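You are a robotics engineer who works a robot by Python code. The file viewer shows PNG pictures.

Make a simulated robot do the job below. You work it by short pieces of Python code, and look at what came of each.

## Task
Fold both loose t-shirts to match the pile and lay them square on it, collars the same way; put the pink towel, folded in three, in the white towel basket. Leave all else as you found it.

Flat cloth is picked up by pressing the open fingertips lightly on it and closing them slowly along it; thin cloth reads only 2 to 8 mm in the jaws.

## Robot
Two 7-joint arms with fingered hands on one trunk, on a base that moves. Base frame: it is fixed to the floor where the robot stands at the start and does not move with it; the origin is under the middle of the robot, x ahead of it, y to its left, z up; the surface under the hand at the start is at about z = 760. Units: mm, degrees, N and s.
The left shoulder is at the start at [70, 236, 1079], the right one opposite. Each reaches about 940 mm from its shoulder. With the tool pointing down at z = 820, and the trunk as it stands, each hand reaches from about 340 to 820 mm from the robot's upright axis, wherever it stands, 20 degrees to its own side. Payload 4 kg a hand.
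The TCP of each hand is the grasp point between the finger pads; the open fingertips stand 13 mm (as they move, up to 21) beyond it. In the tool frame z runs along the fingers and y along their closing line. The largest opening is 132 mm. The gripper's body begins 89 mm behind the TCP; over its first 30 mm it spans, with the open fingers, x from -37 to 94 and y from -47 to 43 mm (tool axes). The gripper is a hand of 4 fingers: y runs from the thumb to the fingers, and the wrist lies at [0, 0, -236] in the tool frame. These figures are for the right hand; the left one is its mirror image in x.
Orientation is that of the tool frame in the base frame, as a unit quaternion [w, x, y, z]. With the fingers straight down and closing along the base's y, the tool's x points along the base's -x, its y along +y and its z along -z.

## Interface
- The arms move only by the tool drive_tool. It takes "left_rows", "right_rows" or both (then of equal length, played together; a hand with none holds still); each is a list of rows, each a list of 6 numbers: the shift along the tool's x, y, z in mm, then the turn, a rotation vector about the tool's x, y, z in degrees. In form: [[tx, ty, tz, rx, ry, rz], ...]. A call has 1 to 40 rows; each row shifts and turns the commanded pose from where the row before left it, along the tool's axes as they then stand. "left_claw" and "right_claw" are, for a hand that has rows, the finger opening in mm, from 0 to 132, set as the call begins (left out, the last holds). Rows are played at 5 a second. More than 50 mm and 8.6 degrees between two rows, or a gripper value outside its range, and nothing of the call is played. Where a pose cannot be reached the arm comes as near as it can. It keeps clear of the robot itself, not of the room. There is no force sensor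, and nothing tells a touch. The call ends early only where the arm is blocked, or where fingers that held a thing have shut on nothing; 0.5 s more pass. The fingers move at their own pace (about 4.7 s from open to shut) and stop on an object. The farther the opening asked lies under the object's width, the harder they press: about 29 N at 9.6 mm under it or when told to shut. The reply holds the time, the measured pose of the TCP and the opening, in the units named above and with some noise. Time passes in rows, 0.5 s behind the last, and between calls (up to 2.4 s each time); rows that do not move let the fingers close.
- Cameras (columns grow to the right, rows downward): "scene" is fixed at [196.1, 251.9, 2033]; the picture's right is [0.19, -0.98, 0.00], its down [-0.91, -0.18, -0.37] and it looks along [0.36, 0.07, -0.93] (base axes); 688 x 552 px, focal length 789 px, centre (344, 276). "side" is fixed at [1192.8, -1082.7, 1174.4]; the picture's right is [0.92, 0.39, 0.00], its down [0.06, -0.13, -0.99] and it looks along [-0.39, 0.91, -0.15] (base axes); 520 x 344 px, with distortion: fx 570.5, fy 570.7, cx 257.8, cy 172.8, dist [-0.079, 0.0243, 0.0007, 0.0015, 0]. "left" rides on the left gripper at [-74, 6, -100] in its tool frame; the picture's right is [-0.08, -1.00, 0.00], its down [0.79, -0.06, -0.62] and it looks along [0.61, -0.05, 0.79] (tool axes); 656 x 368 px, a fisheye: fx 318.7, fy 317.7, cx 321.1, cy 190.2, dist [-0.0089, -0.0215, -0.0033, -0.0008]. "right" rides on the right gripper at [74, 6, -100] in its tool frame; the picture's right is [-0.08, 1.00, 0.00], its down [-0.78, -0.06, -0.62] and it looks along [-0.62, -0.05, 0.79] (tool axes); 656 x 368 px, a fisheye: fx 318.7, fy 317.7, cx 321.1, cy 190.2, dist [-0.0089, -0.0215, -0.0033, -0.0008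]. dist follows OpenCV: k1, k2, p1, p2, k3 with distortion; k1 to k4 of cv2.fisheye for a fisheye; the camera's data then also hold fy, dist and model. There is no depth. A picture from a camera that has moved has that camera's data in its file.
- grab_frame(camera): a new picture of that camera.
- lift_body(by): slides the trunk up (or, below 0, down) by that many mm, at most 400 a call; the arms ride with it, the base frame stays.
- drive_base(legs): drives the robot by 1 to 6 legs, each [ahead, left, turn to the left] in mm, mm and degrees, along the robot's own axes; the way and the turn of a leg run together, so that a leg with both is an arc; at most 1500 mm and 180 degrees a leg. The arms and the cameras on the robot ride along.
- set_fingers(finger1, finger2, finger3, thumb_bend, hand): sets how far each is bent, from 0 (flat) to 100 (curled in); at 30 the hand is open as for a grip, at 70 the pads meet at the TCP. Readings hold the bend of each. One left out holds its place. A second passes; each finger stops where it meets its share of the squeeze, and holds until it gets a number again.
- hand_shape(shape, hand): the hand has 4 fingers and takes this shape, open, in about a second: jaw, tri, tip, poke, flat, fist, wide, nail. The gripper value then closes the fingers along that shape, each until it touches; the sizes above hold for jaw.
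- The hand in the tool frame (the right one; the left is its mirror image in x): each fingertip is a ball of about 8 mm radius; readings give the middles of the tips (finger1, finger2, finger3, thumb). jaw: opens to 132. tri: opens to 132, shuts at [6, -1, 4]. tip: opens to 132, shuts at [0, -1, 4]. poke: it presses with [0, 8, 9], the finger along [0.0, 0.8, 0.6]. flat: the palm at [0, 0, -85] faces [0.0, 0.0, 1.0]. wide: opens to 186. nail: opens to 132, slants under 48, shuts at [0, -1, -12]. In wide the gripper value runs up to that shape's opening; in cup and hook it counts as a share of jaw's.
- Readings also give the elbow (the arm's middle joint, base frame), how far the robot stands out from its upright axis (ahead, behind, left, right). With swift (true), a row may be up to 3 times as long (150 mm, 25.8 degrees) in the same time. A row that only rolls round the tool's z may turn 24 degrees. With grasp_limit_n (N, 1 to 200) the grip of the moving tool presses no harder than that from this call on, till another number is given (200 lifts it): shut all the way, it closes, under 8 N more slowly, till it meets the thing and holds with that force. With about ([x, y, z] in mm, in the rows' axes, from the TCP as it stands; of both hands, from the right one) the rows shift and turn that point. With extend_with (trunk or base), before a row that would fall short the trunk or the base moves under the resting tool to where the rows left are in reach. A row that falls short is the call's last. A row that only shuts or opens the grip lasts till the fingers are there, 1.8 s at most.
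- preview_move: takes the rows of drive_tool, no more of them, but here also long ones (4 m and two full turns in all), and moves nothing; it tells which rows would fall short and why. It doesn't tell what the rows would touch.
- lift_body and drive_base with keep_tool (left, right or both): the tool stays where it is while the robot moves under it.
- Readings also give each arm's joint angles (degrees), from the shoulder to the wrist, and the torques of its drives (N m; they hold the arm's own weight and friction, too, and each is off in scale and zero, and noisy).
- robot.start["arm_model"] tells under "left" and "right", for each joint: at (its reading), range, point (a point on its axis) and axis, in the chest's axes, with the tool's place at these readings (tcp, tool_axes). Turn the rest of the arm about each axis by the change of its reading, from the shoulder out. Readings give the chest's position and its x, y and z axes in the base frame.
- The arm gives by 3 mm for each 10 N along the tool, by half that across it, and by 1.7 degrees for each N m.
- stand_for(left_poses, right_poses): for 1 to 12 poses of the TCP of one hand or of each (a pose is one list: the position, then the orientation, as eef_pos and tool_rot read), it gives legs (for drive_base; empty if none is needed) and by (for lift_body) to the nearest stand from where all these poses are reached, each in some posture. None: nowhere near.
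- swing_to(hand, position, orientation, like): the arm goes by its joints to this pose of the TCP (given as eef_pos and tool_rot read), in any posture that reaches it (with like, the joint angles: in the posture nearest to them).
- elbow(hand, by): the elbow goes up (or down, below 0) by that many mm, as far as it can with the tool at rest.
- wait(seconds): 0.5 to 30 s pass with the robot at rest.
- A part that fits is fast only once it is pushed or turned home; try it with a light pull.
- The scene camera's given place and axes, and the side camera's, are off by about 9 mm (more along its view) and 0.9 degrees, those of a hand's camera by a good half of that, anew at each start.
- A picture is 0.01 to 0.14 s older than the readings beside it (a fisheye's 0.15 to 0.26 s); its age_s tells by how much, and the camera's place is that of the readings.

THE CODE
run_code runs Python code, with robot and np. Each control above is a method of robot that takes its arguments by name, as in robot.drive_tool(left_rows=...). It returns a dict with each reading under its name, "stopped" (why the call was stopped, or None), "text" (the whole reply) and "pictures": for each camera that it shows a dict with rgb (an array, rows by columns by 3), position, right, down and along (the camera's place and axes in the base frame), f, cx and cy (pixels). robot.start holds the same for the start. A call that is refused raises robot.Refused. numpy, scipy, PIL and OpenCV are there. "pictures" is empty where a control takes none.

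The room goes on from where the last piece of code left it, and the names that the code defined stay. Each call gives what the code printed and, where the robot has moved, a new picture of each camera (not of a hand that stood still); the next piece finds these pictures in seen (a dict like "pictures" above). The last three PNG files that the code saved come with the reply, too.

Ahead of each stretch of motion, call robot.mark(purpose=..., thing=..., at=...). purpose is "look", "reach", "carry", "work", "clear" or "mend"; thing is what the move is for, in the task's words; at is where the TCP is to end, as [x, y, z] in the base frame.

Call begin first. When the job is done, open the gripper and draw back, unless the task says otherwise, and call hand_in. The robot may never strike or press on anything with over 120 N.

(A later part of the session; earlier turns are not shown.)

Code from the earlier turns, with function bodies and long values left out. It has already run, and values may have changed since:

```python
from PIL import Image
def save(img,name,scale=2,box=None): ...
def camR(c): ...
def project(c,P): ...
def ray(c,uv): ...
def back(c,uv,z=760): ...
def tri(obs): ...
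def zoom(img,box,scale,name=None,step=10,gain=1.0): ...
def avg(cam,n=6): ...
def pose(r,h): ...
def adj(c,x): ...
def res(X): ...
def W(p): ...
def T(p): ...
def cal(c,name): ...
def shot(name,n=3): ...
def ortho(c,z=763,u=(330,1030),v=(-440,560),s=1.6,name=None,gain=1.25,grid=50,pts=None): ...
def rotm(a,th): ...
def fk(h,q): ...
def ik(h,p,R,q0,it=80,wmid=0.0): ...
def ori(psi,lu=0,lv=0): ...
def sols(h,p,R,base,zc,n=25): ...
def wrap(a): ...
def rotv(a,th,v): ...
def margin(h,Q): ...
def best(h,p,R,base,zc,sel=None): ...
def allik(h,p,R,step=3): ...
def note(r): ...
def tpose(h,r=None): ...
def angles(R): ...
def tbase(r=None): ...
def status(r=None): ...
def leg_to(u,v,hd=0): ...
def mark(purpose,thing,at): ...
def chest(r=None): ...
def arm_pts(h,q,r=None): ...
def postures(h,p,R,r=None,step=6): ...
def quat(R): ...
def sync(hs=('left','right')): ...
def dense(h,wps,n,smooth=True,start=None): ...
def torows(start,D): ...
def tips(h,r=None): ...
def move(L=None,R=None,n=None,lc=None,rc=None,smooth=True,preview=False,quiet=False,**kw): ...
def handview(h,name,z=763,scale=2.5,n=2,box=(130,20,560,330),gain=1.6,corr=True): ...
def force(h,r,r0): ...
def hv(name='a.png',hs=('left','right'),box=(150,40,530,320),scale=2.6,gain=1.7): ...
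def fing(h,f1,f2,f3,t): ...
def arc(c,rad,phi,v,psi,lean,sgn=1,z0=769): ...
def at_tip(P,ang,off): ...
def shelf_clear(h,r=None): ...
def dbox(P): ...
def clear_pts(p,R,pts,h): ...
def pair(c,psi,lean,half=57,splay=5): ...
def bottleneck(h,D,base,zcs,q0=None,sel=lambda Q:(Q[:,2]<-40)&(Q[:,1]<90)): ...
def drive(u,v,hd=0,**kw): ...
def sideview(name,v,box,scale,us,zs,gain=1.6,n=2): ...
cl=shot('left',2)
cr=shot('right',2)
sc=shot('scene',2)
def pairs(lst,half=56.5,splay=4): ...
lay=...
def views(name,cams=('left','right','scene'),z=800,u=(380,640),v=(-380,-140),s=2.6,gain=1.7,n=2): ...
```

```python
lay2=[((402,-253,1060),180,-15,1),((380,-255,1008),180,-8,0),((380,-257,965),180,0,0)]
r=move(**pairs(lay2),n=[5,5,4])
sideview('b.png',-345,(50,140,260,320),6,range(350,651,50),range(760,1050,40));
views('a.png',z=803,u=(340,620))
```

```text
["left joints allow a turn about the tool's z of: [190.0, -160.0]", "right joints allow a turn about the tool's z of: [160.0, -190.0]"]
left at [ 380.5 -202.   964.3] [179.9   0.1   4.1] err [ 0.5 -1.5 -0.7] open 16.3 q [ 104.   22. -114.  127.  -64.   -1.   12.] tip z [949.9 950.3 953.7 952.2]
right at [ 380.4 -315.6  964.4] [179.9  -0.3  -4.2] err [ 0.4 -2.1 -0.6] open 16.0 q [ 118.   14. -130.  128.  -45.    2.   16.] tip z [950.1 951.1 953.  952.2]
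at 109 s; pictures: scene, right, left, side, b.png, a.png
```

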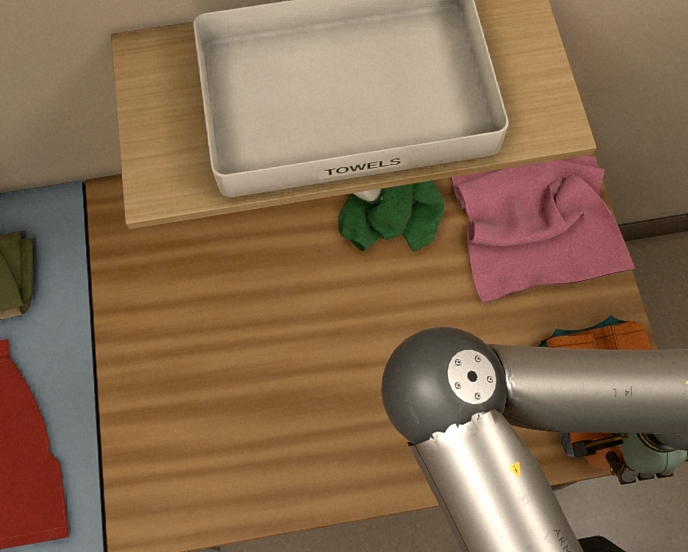

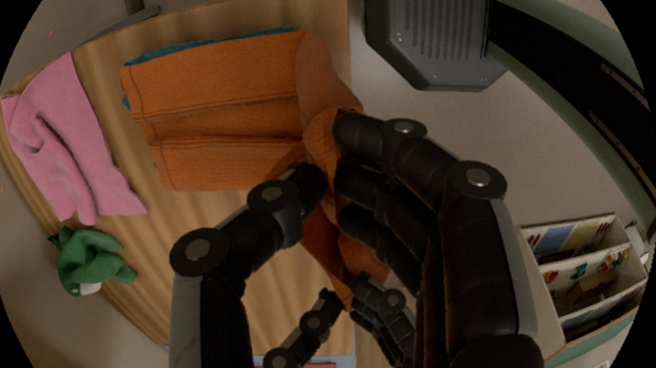

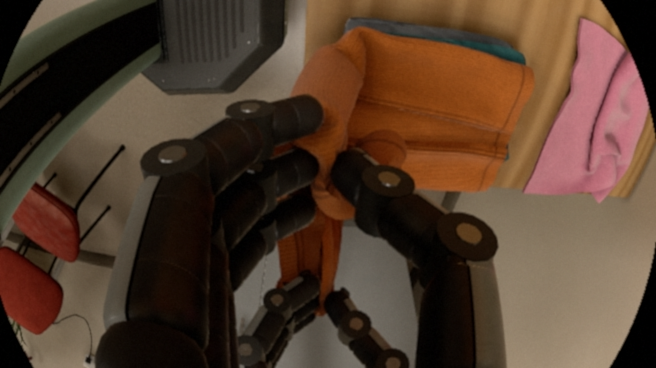

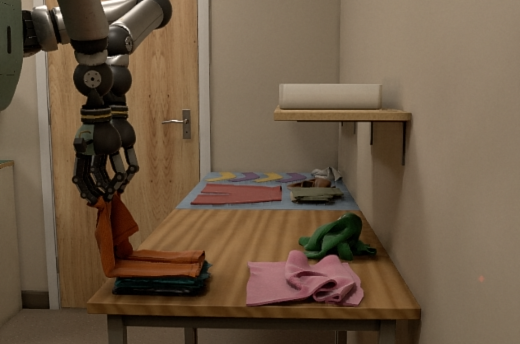

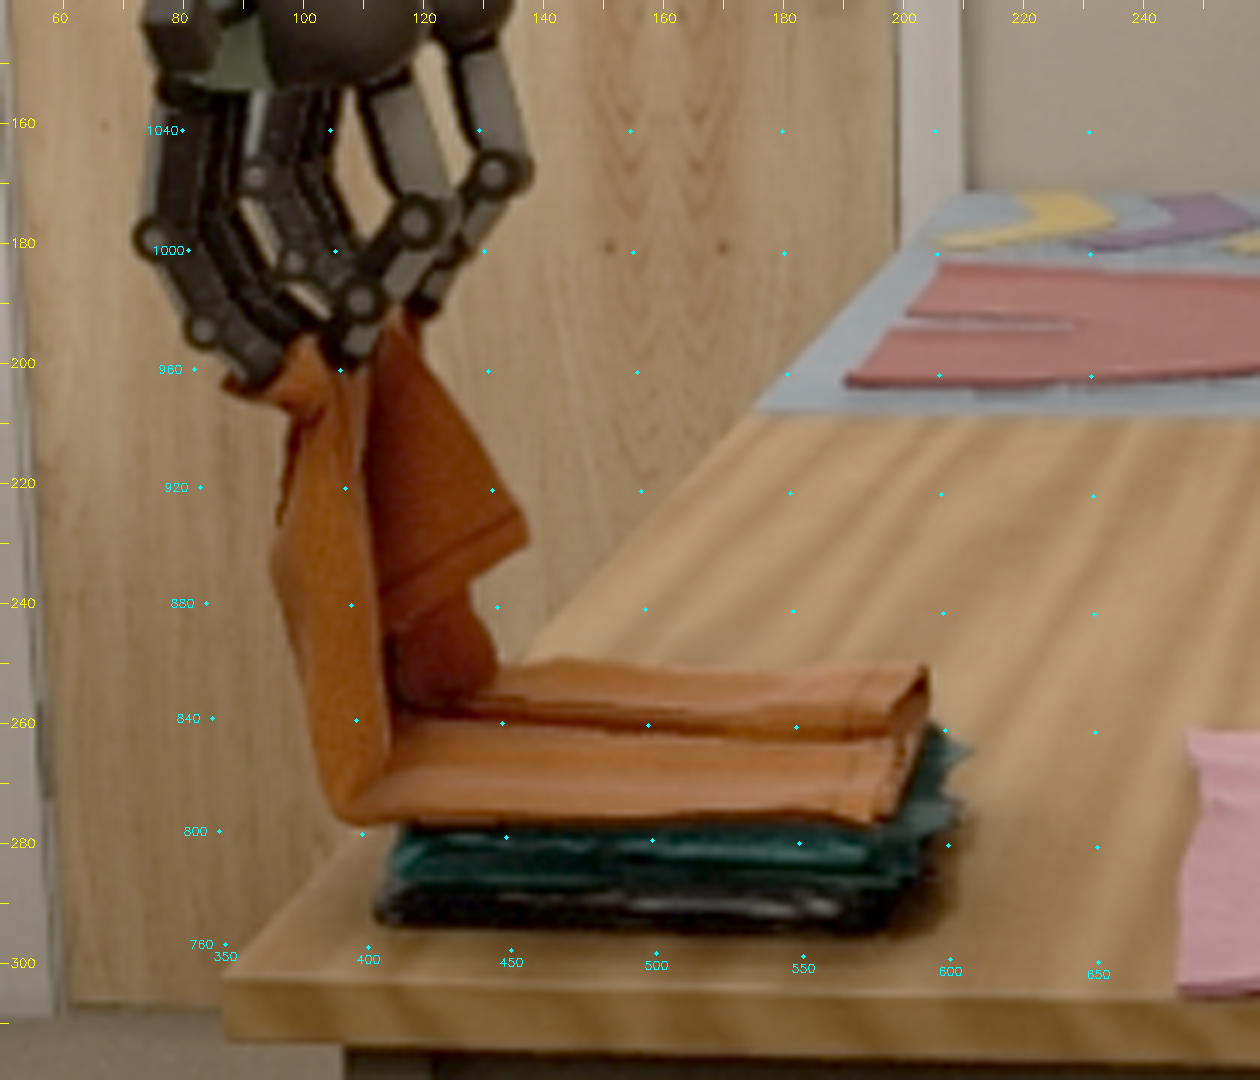

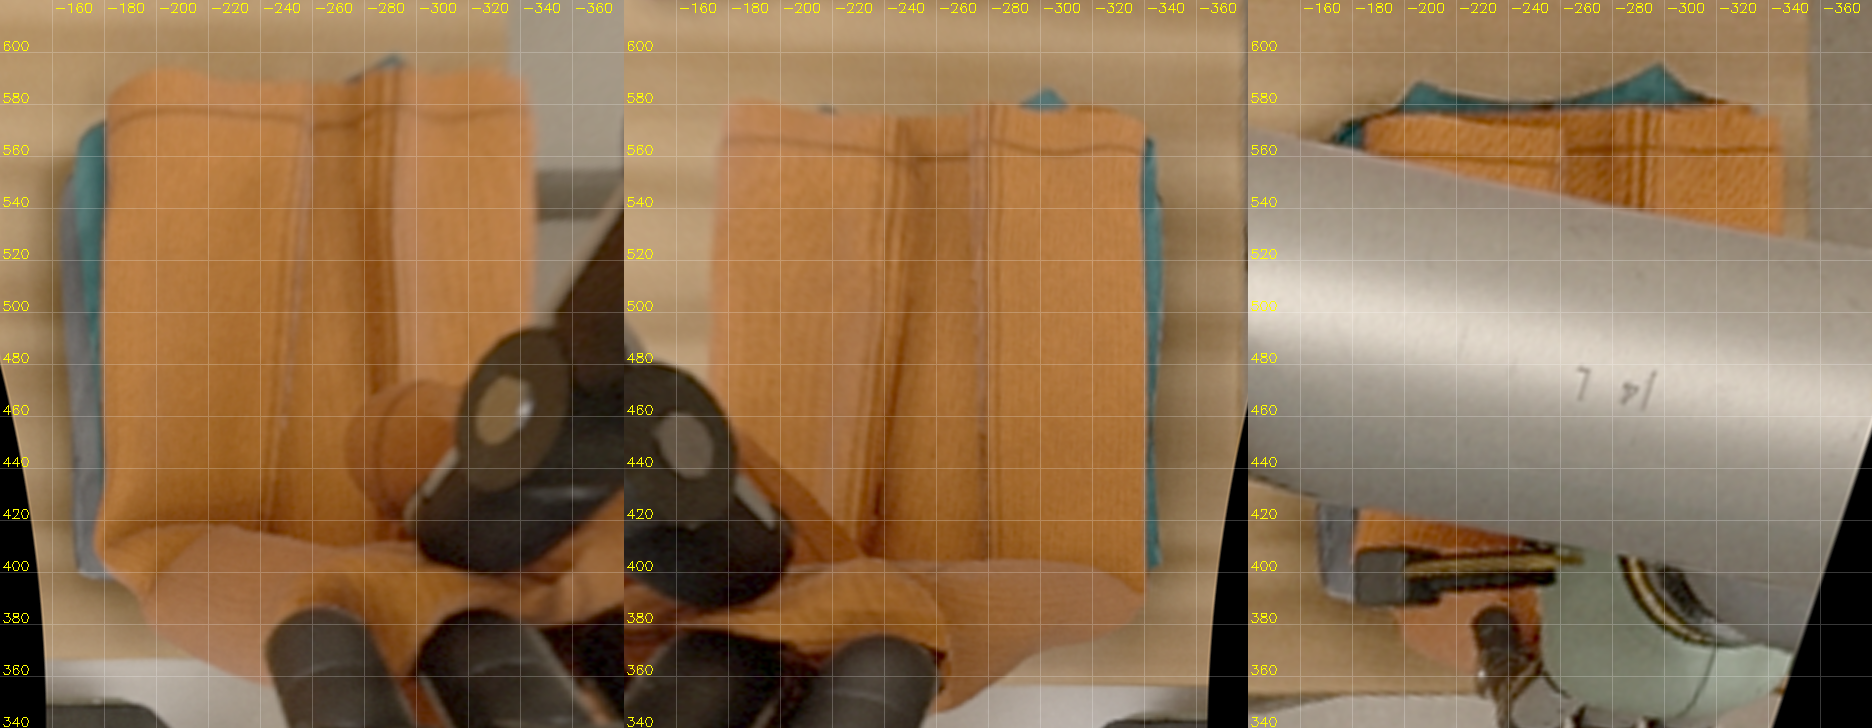

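```python
def pairs(lst,half=56.5,splay=4):
    L=[];R=[]
    for w in lst:
        c,psi,lean=w[:3]; dz=w[3] if len(w)>3 else 0; sp=w[4] if len(w)>4 else splay
        a,b=pair(c,psi,lean,half,sp); L.append(a[:2]+(a[2]+dz,)+a[3:]); R.append(b[:2]+(b[2]-dz,)+b[3:])
    return dict(L=L,R=R)
ph=[100,120,140,155,167]; rad=[153,151,150,149,148]
lay3=[((400-r_*np.cos(np.radians(f)),-258,811+r_*np.sin(np.radians(f))),180,l,0,sp) for f,r_,l,sp in zip(ph,rad,[6,13,20,24,26],[5,6,7,8,8])]
print([np.round(w[0]) for w in lay3])
mark('work','orange t-shirt, fold the collar half over',lay3[-1][0])
move(**pairs(lay3),n=[4,4,4,4,4],preview=True)
```

```text
[array([ 427., -258.,  962.]), array([ 476., -258.,  942.]), array([ 515., -258.,  907.]), array([ 535., -258.,  874.]), array([ 544., -258.,  844.])]
left rows 20 max step 13.9 1.9
right rows 20 max step 13.9 1.9
every row is in reach
at 109 s; pictures: scene, side
```

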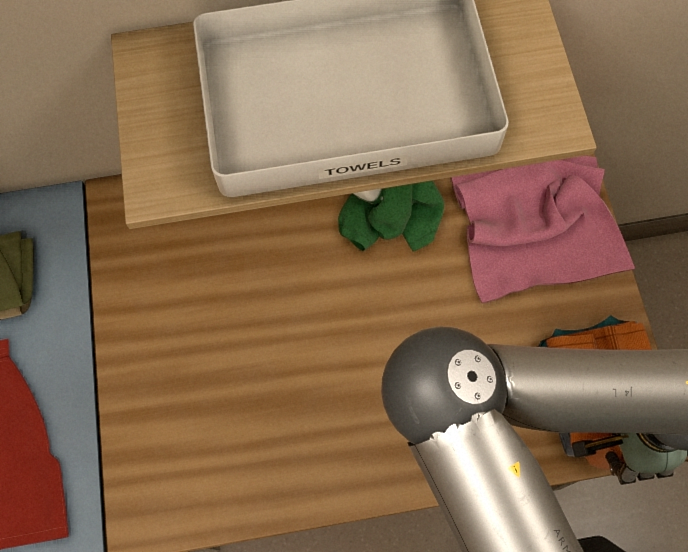

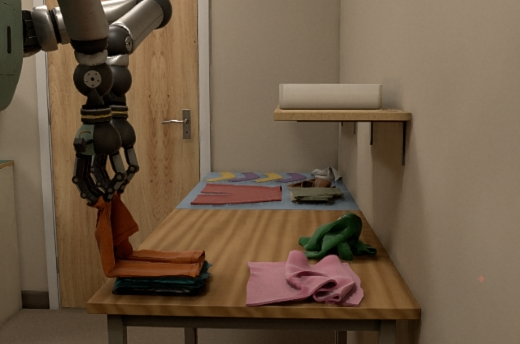

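```python
def path_clear(h,wps,sel=lambda Q:(Q[:,2]<-85)&(Q[:,1]<90)):
    out=[]
    for w in wps:
        Q,E,C=postures(h,w[:3],ori(*w[3:6]),step=4); Q=Q[sel(Q)] if len(Q) else Q
        out.append(min([clear_pts(*arm_pts(h,q),h) for q in Q]) if len(Q) else None)
    return out
kw=pairs(lay3); cl_=path_clear('left',kw['L']); print(cl_,path_clear('right',kw['R']))
if min(c for c in cl_ if c is not None)>18:
    r=move(**kw,n=[4,4,4,4,4]); print(shelf_clear('left'))
    sideview('b.png',-345,(90,180,280,320),7,range(350,651,50),range(760,930,20));
    views('a.png',z=820,u=(360,640))
```

```text
[233.8, 155.2, 84.1, 51.5, 47.0] [256.3, 189.2, 134.5, 107.9, 82.9]
["left joints allow a turn about the tool's z of: [150.0, -70.0]", "right joints allow a turn about the tool's z of: [70.0, -150.0]"]
left at [ 544.4 -202.7  844.6] [-179.9   25.6    7.8] err [ 0.2 -1.2  0.3] open 16.3 q [  86.   -3. -136.   46.  -61.   52.  -36.] tip z [833.2 835.5 840.  828.4]
right at [ 544.9 -315.2  843.6] [-179.7   26.2   -8.1] err [ 0.6 -0.7 -0.7] open 16.0 q [  86.   -4. -138.   46.  -58.   54.  -34.] tip z [832.8 834.9 838.6 827.5]
54.1
at 114 s; pictures: scene, right, left, side, b.png, a.png
```

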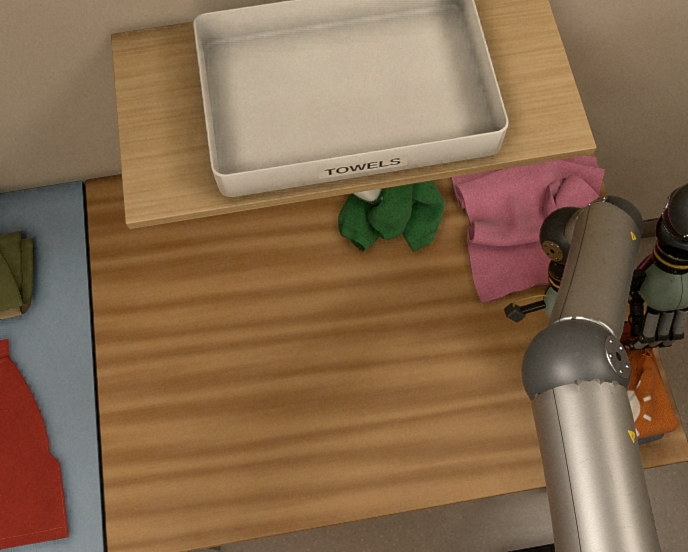

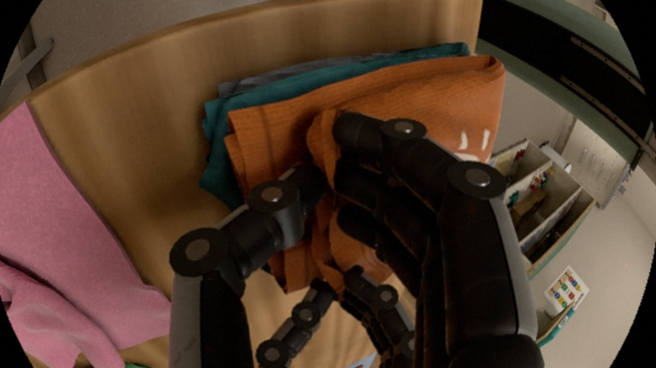

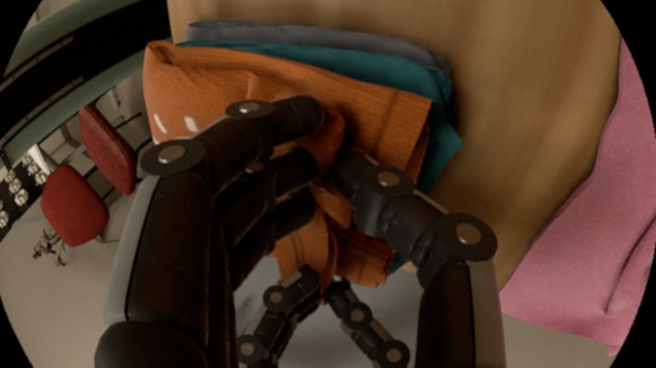

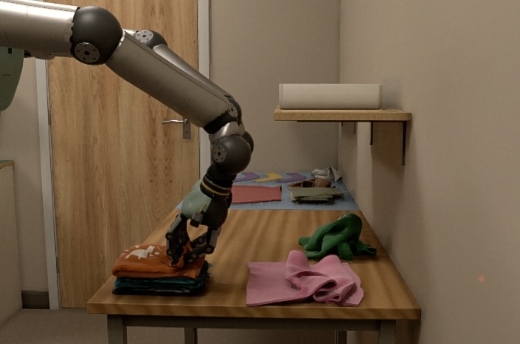

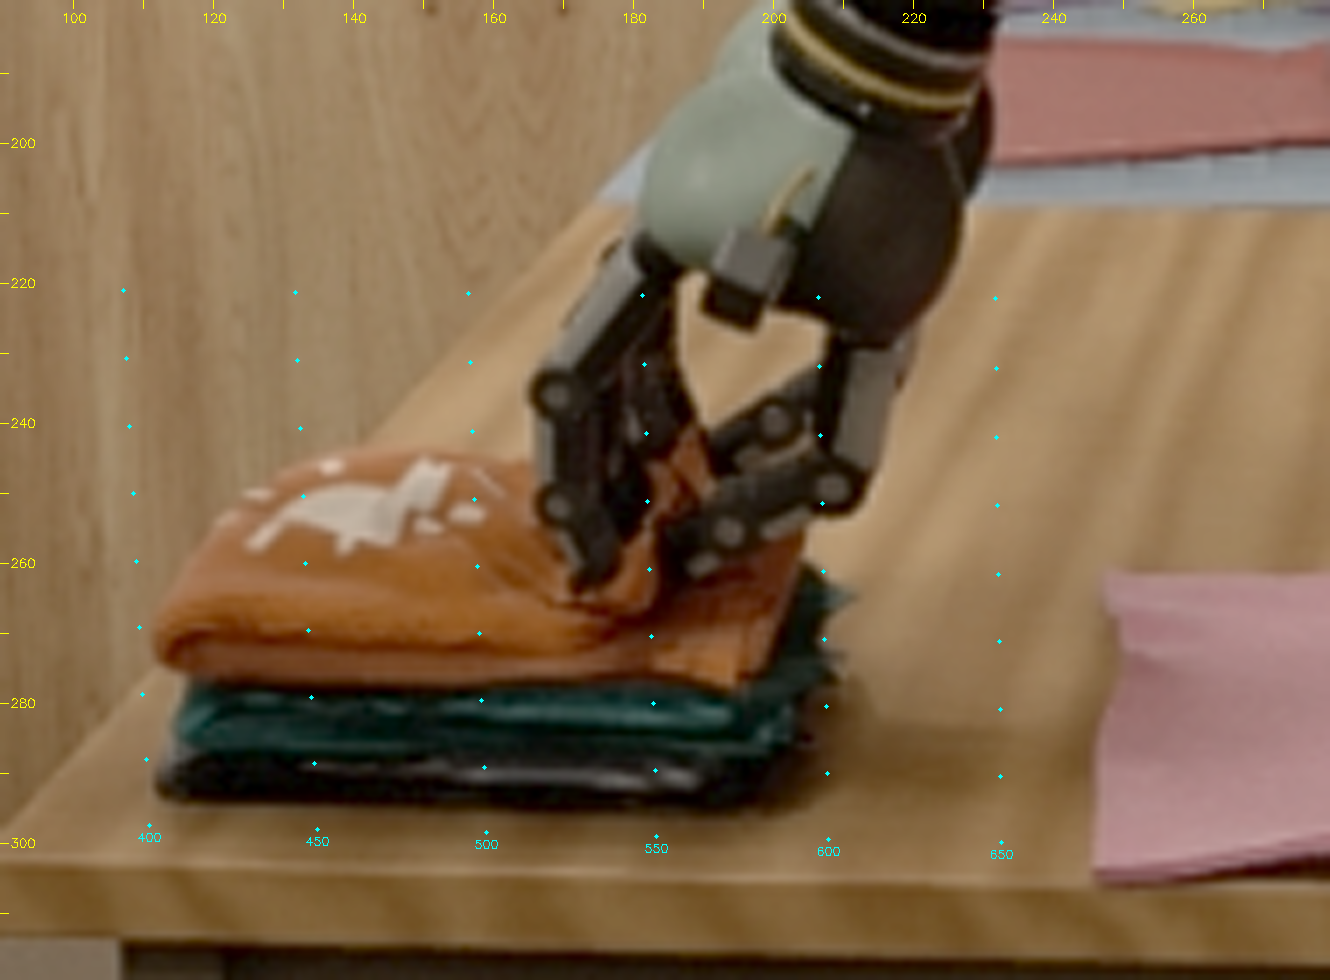

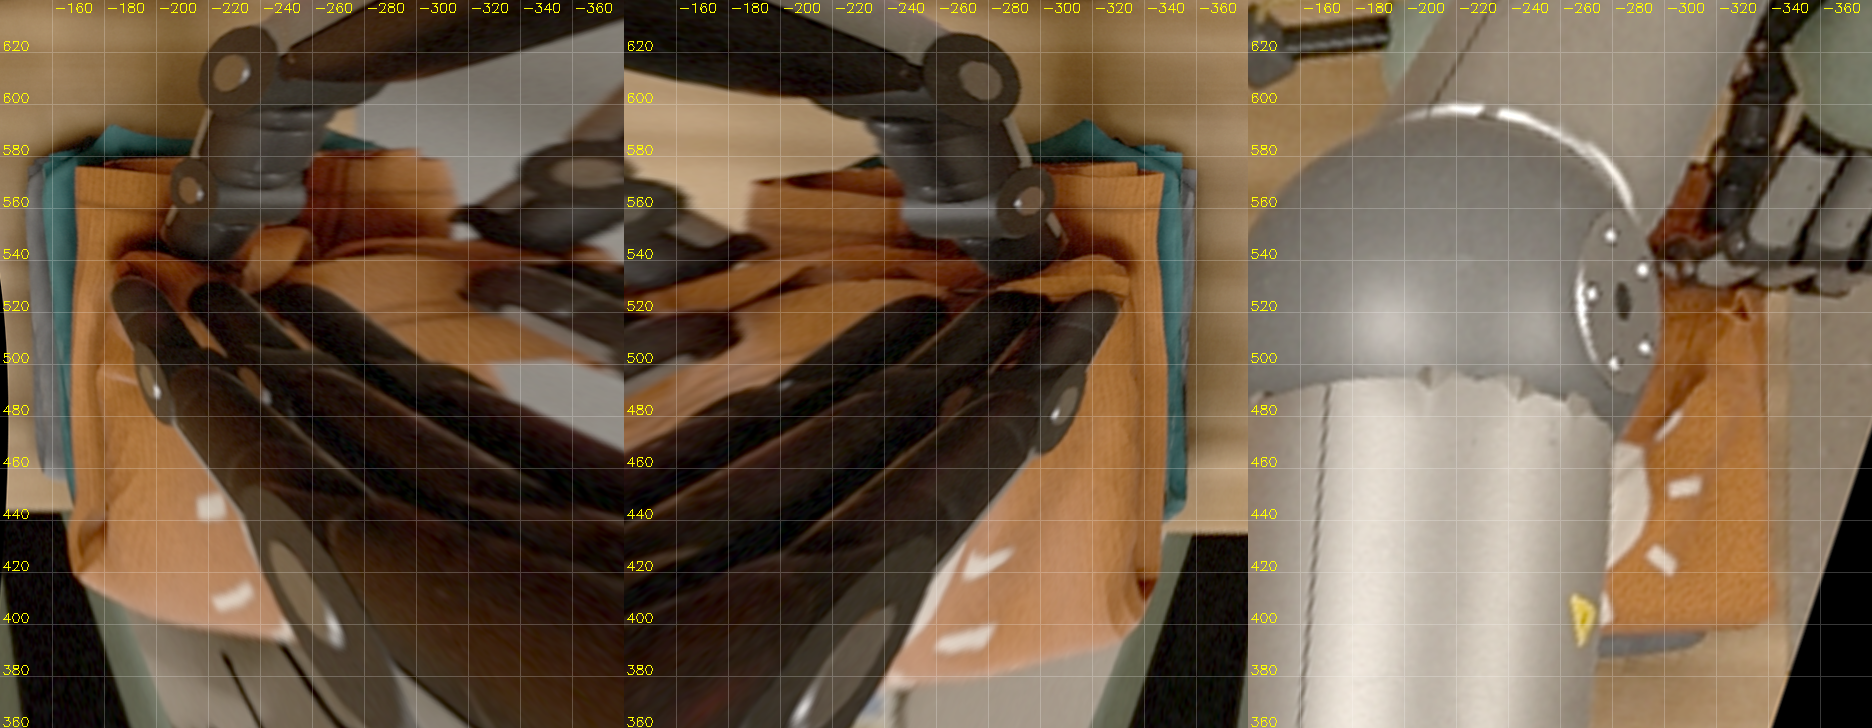

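```python
r=move(**pairs([((550,-260,838),180,27,0,8)]),n=[3],quiet=True)
mark('clear','orange t-shirt, let go of the shoulders',(553,-260,845))
r=move(**pairs([((555,-260,843),180,27,0,8)]),n=[4],lc=20,rc=20,quiet=True)
r=move(**pairs([((552,-260,862),180,14,0,6),((540,-260,878),180,0,0,4)]),n=[5,5],lc=70,rc=70)
sideview('b.png',-345,(90,180,280,320),7,range(350,651,50),range(760,930,20));
views('a.png',z=830,u=(360,640))
```

```text
["left joints allow a turn about the tool's z of: [140.0, 0.0]", "right joints allow a turn about the tool's z of: [10.0, -140.0]"]
["left joints allow a turn about the tool's z of: [140.0, 0.0]", "right joints allow a turn about the tool's z of: [0.0, -140.0]"]
["left joints allow a turn about the tool's z of: [170.0, -200.0]", "right joints allow a turn about the tool's z of: [200.0, -170.0]"]
left at [ 539.6 -204.9  878.8] [179.8   0.2   3.8] err [-0.4 -1.4  0.8] open 69.0 q [  93.   15. -119.   88.  -58.    5.  -17.] tip z [864.4 865.8 867.5 867.6]
right at [ 540.  -318.2  878.4] [-179.9   -0.1   -4.1] err [ 0.  -1.7  0.4] open 69.2 q [  95.   15. -121.   89.  -56.    6.  -16.] tip z [862.3 866.1 866.2 865.7]
at 120 s; pictures: scene, right, left, side, b.png, a.png
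```

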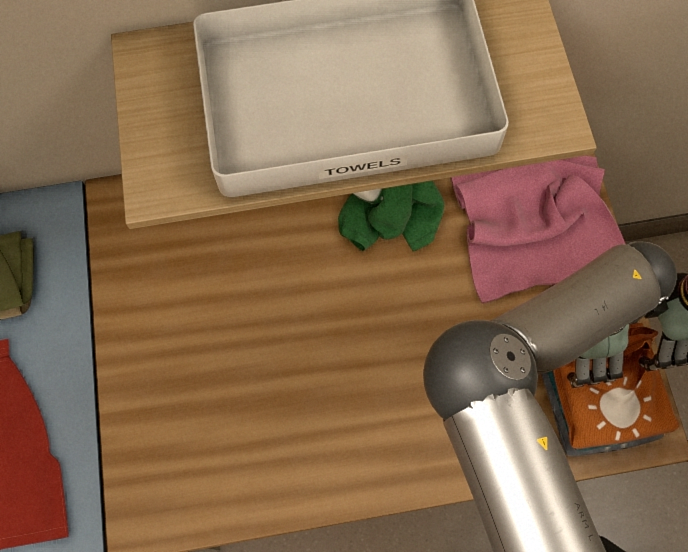

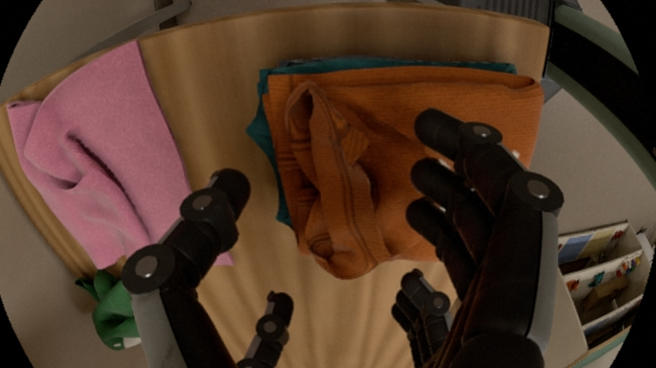

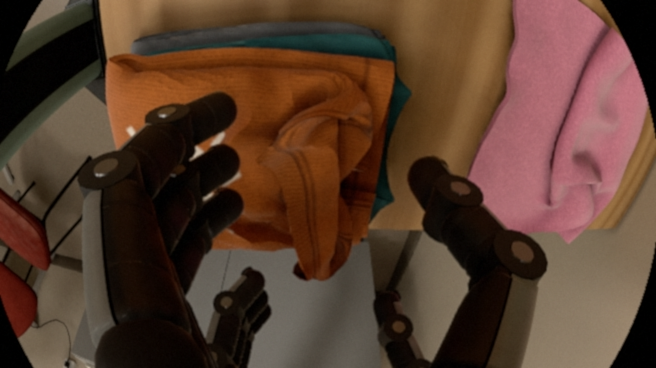

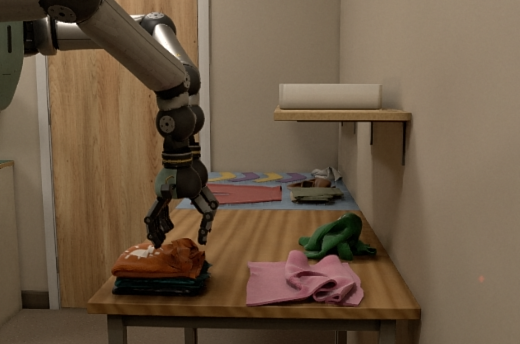

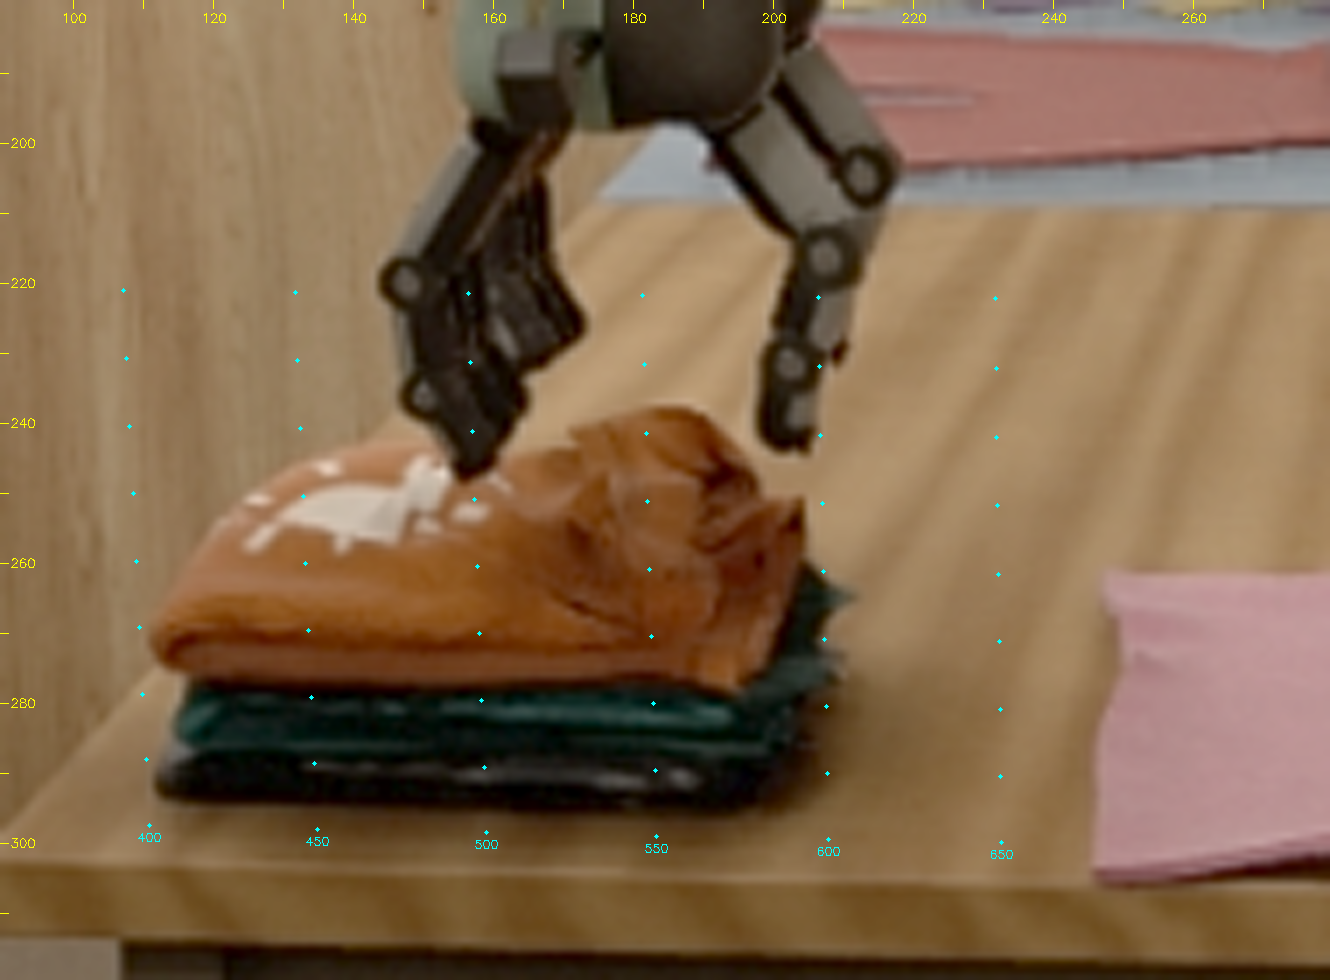

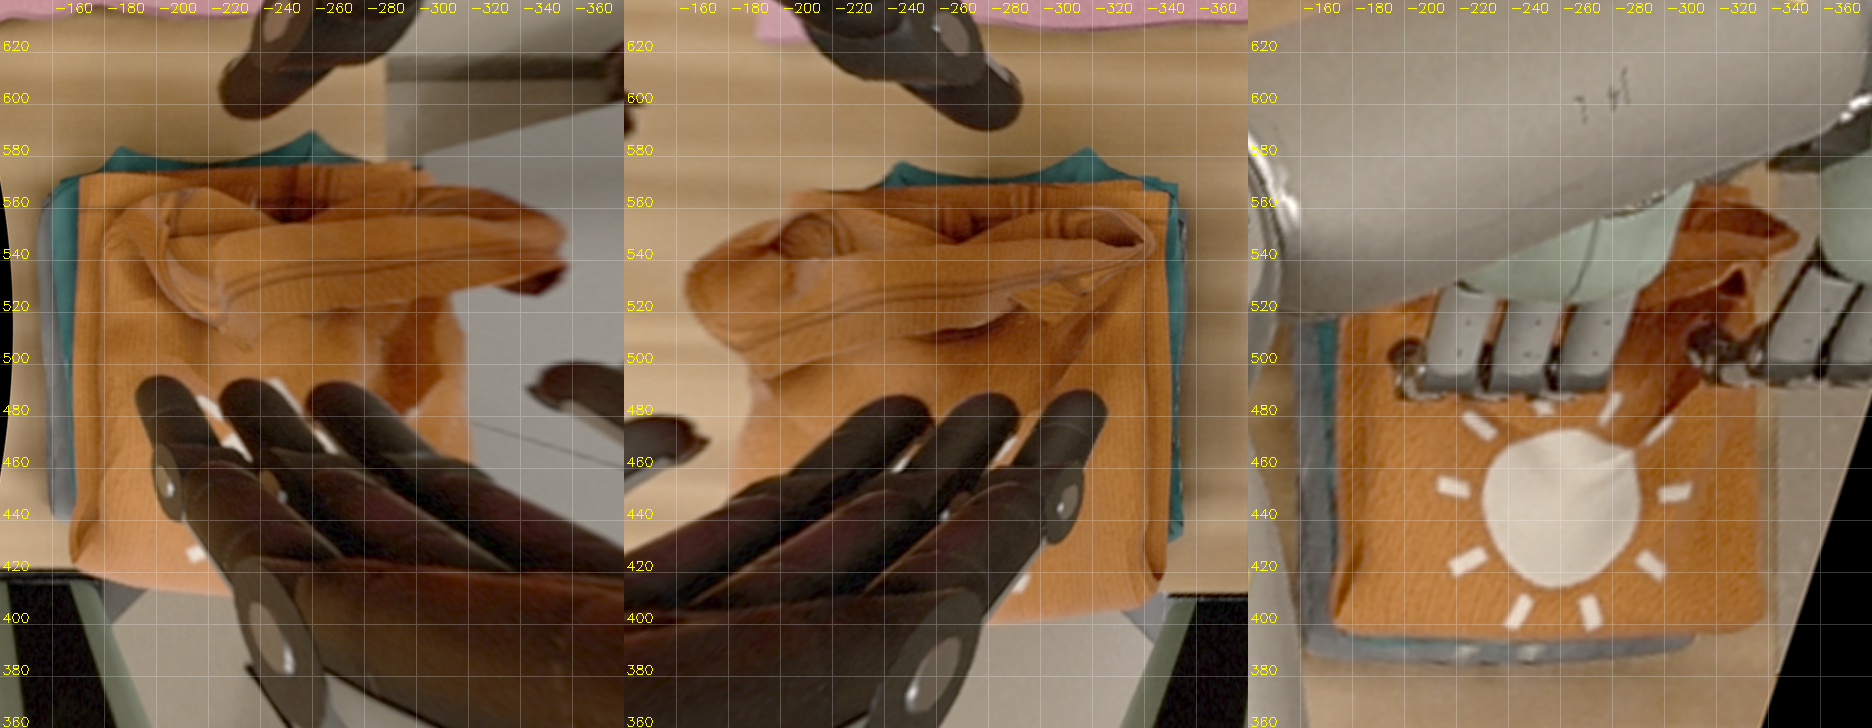

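```python
def stroke(P,vc,half=56.5,splay=4,lean=-2,o=70):
    off=(0,8+o/2,5)
    return dict(L=[at_tip((u,vc+half,z),(180,lean,splay),off) for u,z in P],R=[at_tip((u,vc-half,z),(180,lean,-splay),off) for u,z in P])
mark('work','orange t-shirt, stroke the collar flat',(640,-260,830))
kw=stroke([(502,848),(520,842),(542,842),(562,840),(580,830),(594,821),(604,850)],-259,half=55,splay=4)
move(**kw,n=[3,2,2,2,2,2,3],preview=True); print(path_clear('left',kw['L'][-3:]))
r=move(**kw,n=[3,2,2,2,2,2,3])
sideview('b.png',-345,(90,180,280,320),7,range(350,651,50),range(760,930,20));
views('a.png',z=820,u=(360,640))
```

```text
left rows 16 max step 15.7 1.0
right rows 16 max step 15.7 1.0
every row is in reach
[69.2, 52.5, 43.0]
["left joints allow a turn about the tool's z of: [160.0, -240.0]", "right joints allow a turn about the tool's z of: [360.0, -160.0]"]
left at [ 646.5 -204.6  857.8] [179.8  -1.9   4.1] err [-0.3 -1.   1.3] open 69.0 q [  88.    4. -123.   56.  -56.   17.  -32.] tip z [841.7 843.3 845.1 848.2]
right at [ 645.7 -316.   857.4] [180.   -1.9  -4.3] err [-1.1 -1.6  0.9] open 69.2 q [  89.    4. -125.   58.  -54.   18.  -30.] tip z [839.9 843.7 843.9 846.2]
at 124 s; pictures: scene, right, left, side, b.png, a.png
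```

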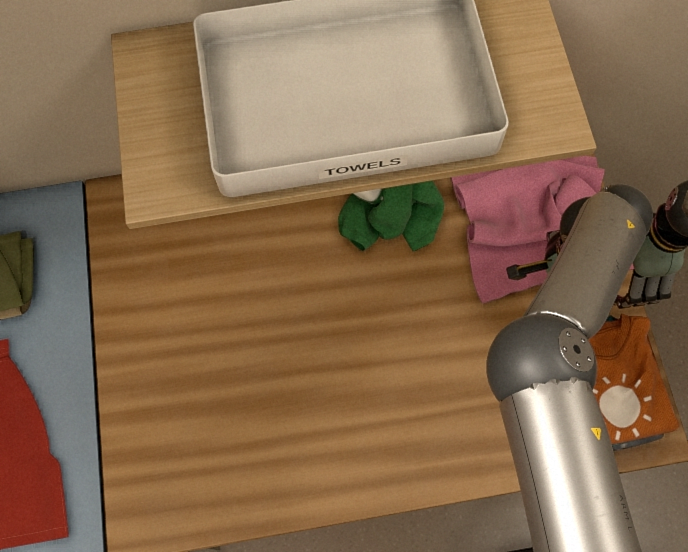

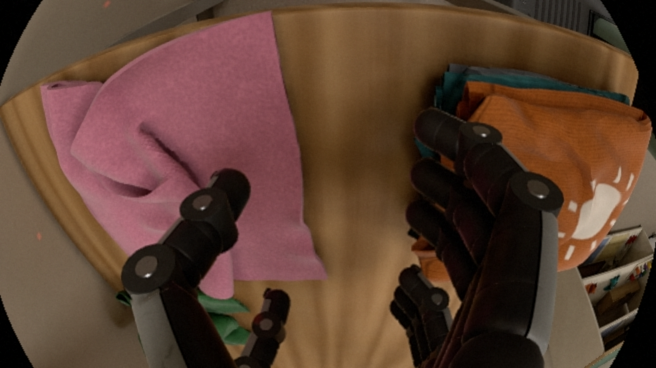

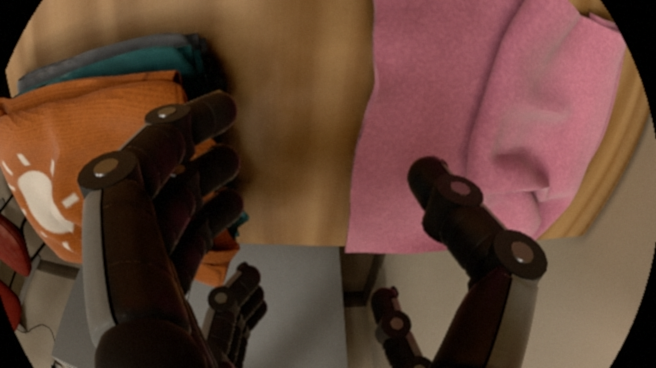

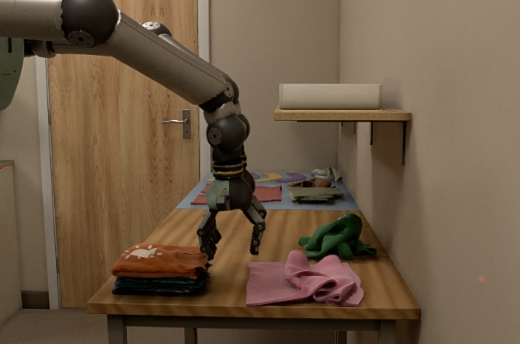

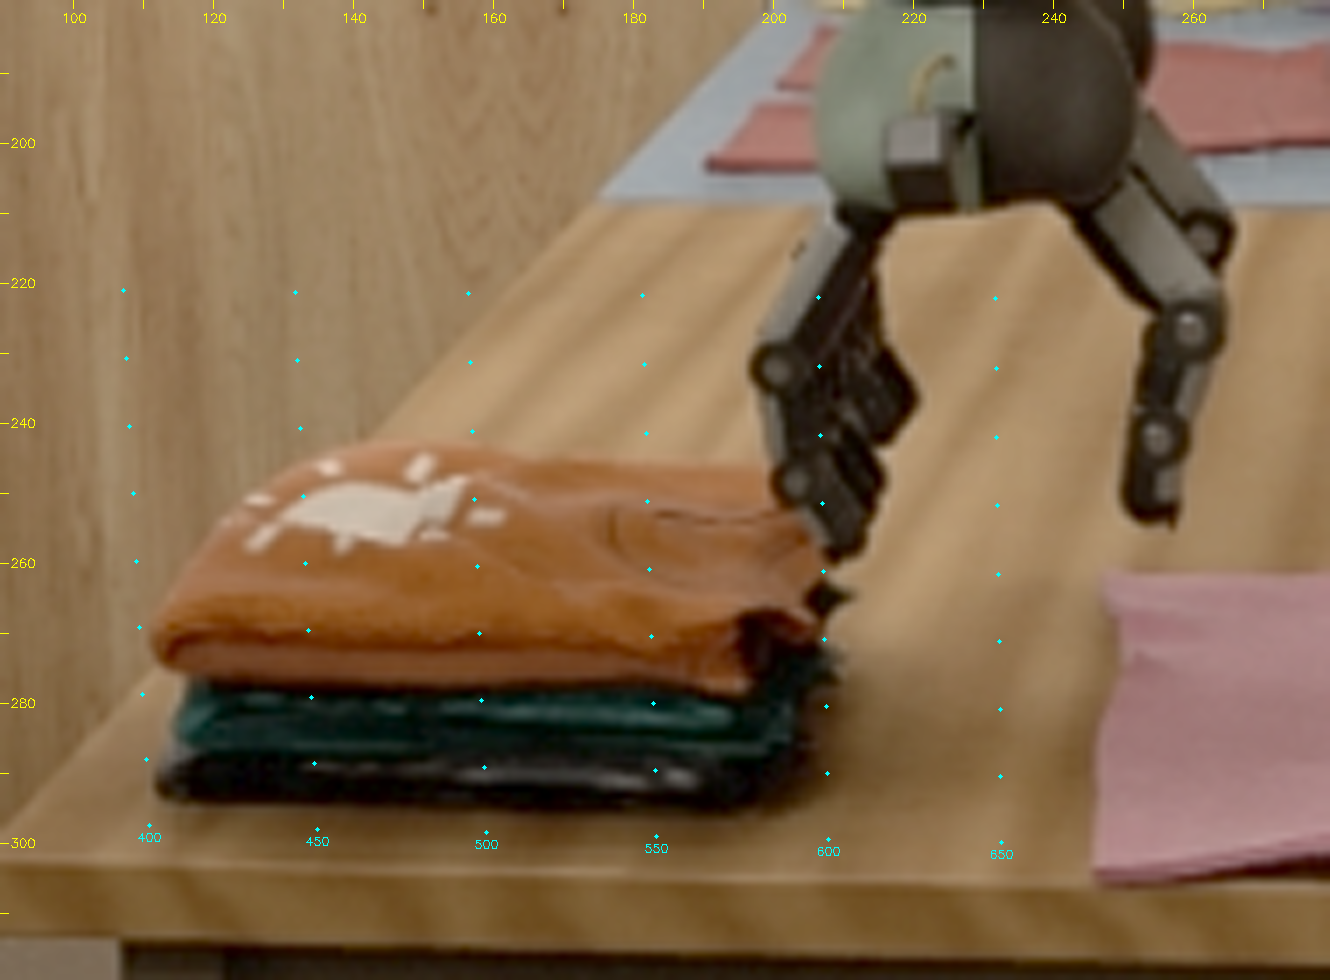

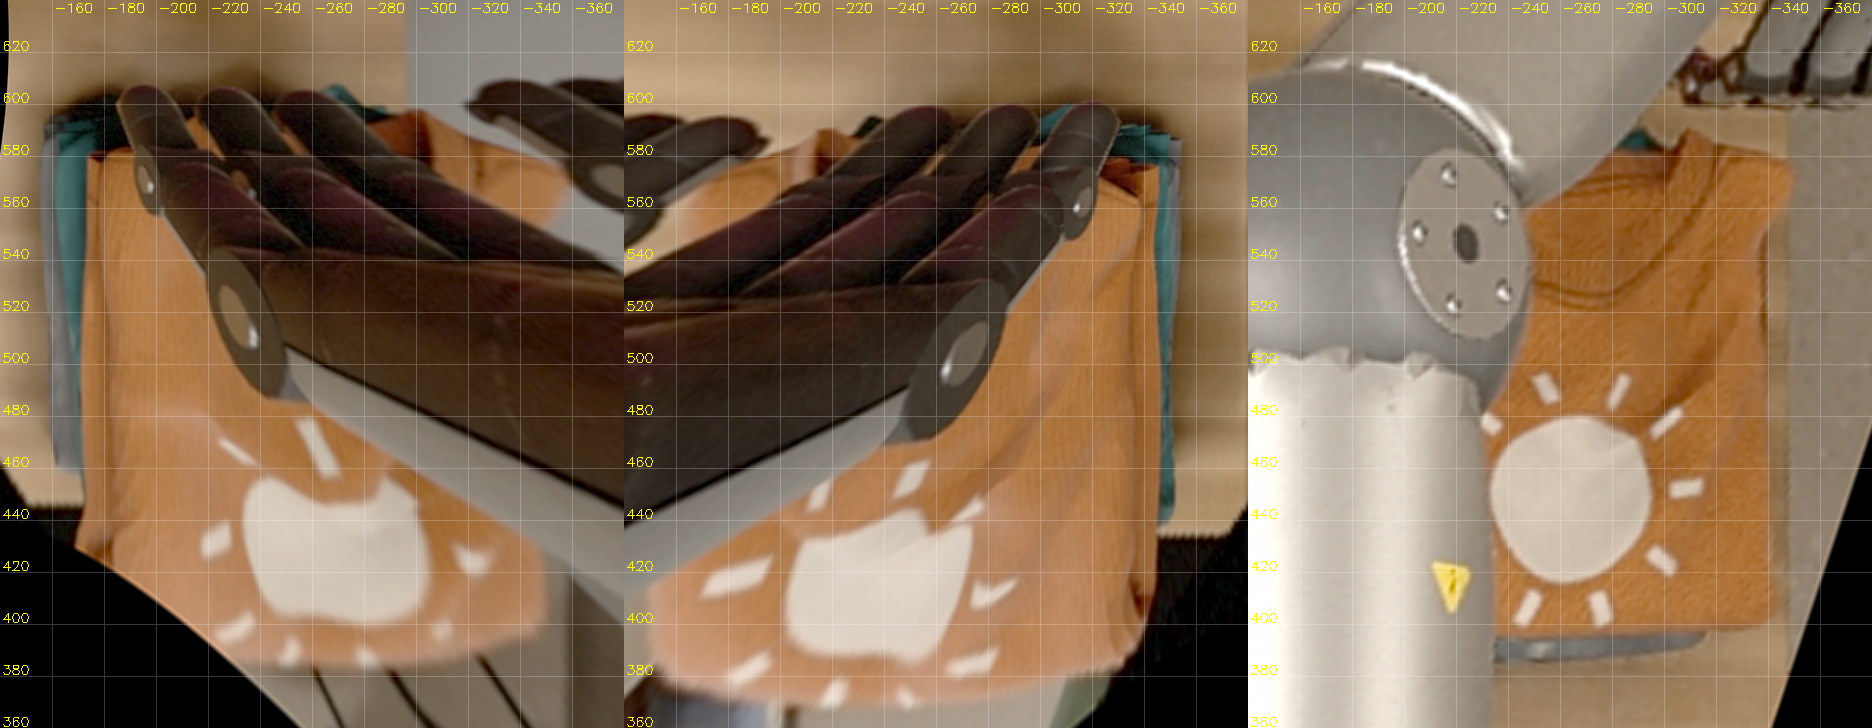

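```python
mark('work','orange t-shirt, pat the fold flat',(455,-260,815))
r=move(**pairs([((590,-260,878),180,0,0,4),((490,-260,880),180,1,0,4),((456,-260,858),180,1,0,4)],half=55),n=[3,4,3],quiet=True); r0=r
r=move(**pairs([((456,-260,818),180,1,0,4)],half=55),n=[5])
for h in ['left','right']: print(h,force(h,r,r0))
sideview('b.png',-345,(90,180,280,320),7,range(350,651,50),range(760,930,20));
```

```text
["left joints allow a turn about the tool's z of: [170.0, -190.0]", "right joints allow a turn about the tool's z of: [190.0, -170.0]"]
["left joints allow a turn about the tool's z of: [170.0, -190.0]", "right joints allow a turn about the tool's z of: [190.0, -170.0]"]
left at [ 455.2 -206.9  821.6] [180.    0.9   3.9] err [-0.8 -1.9  3.6] open 68.8 q [  86.   17. -120.   98.  -55.   -6.  -10.] tip z [807.7 809.2 810.9 809.8]
right at [ 454.7 -316.4  821.1] [179.8   1.1  -4.2] err [-1.3 -1.4  3.1] open 69.0 q [  88.   17. -123.   99.  -53.   -5.  -10.] tip z [807.1 809.3 811.3 807.5]
left [0.7 0.4 6.2]
right [ 0.8 -0.4  5.2]
at 128 s; pictures: scene, right, left, side, b.png
```

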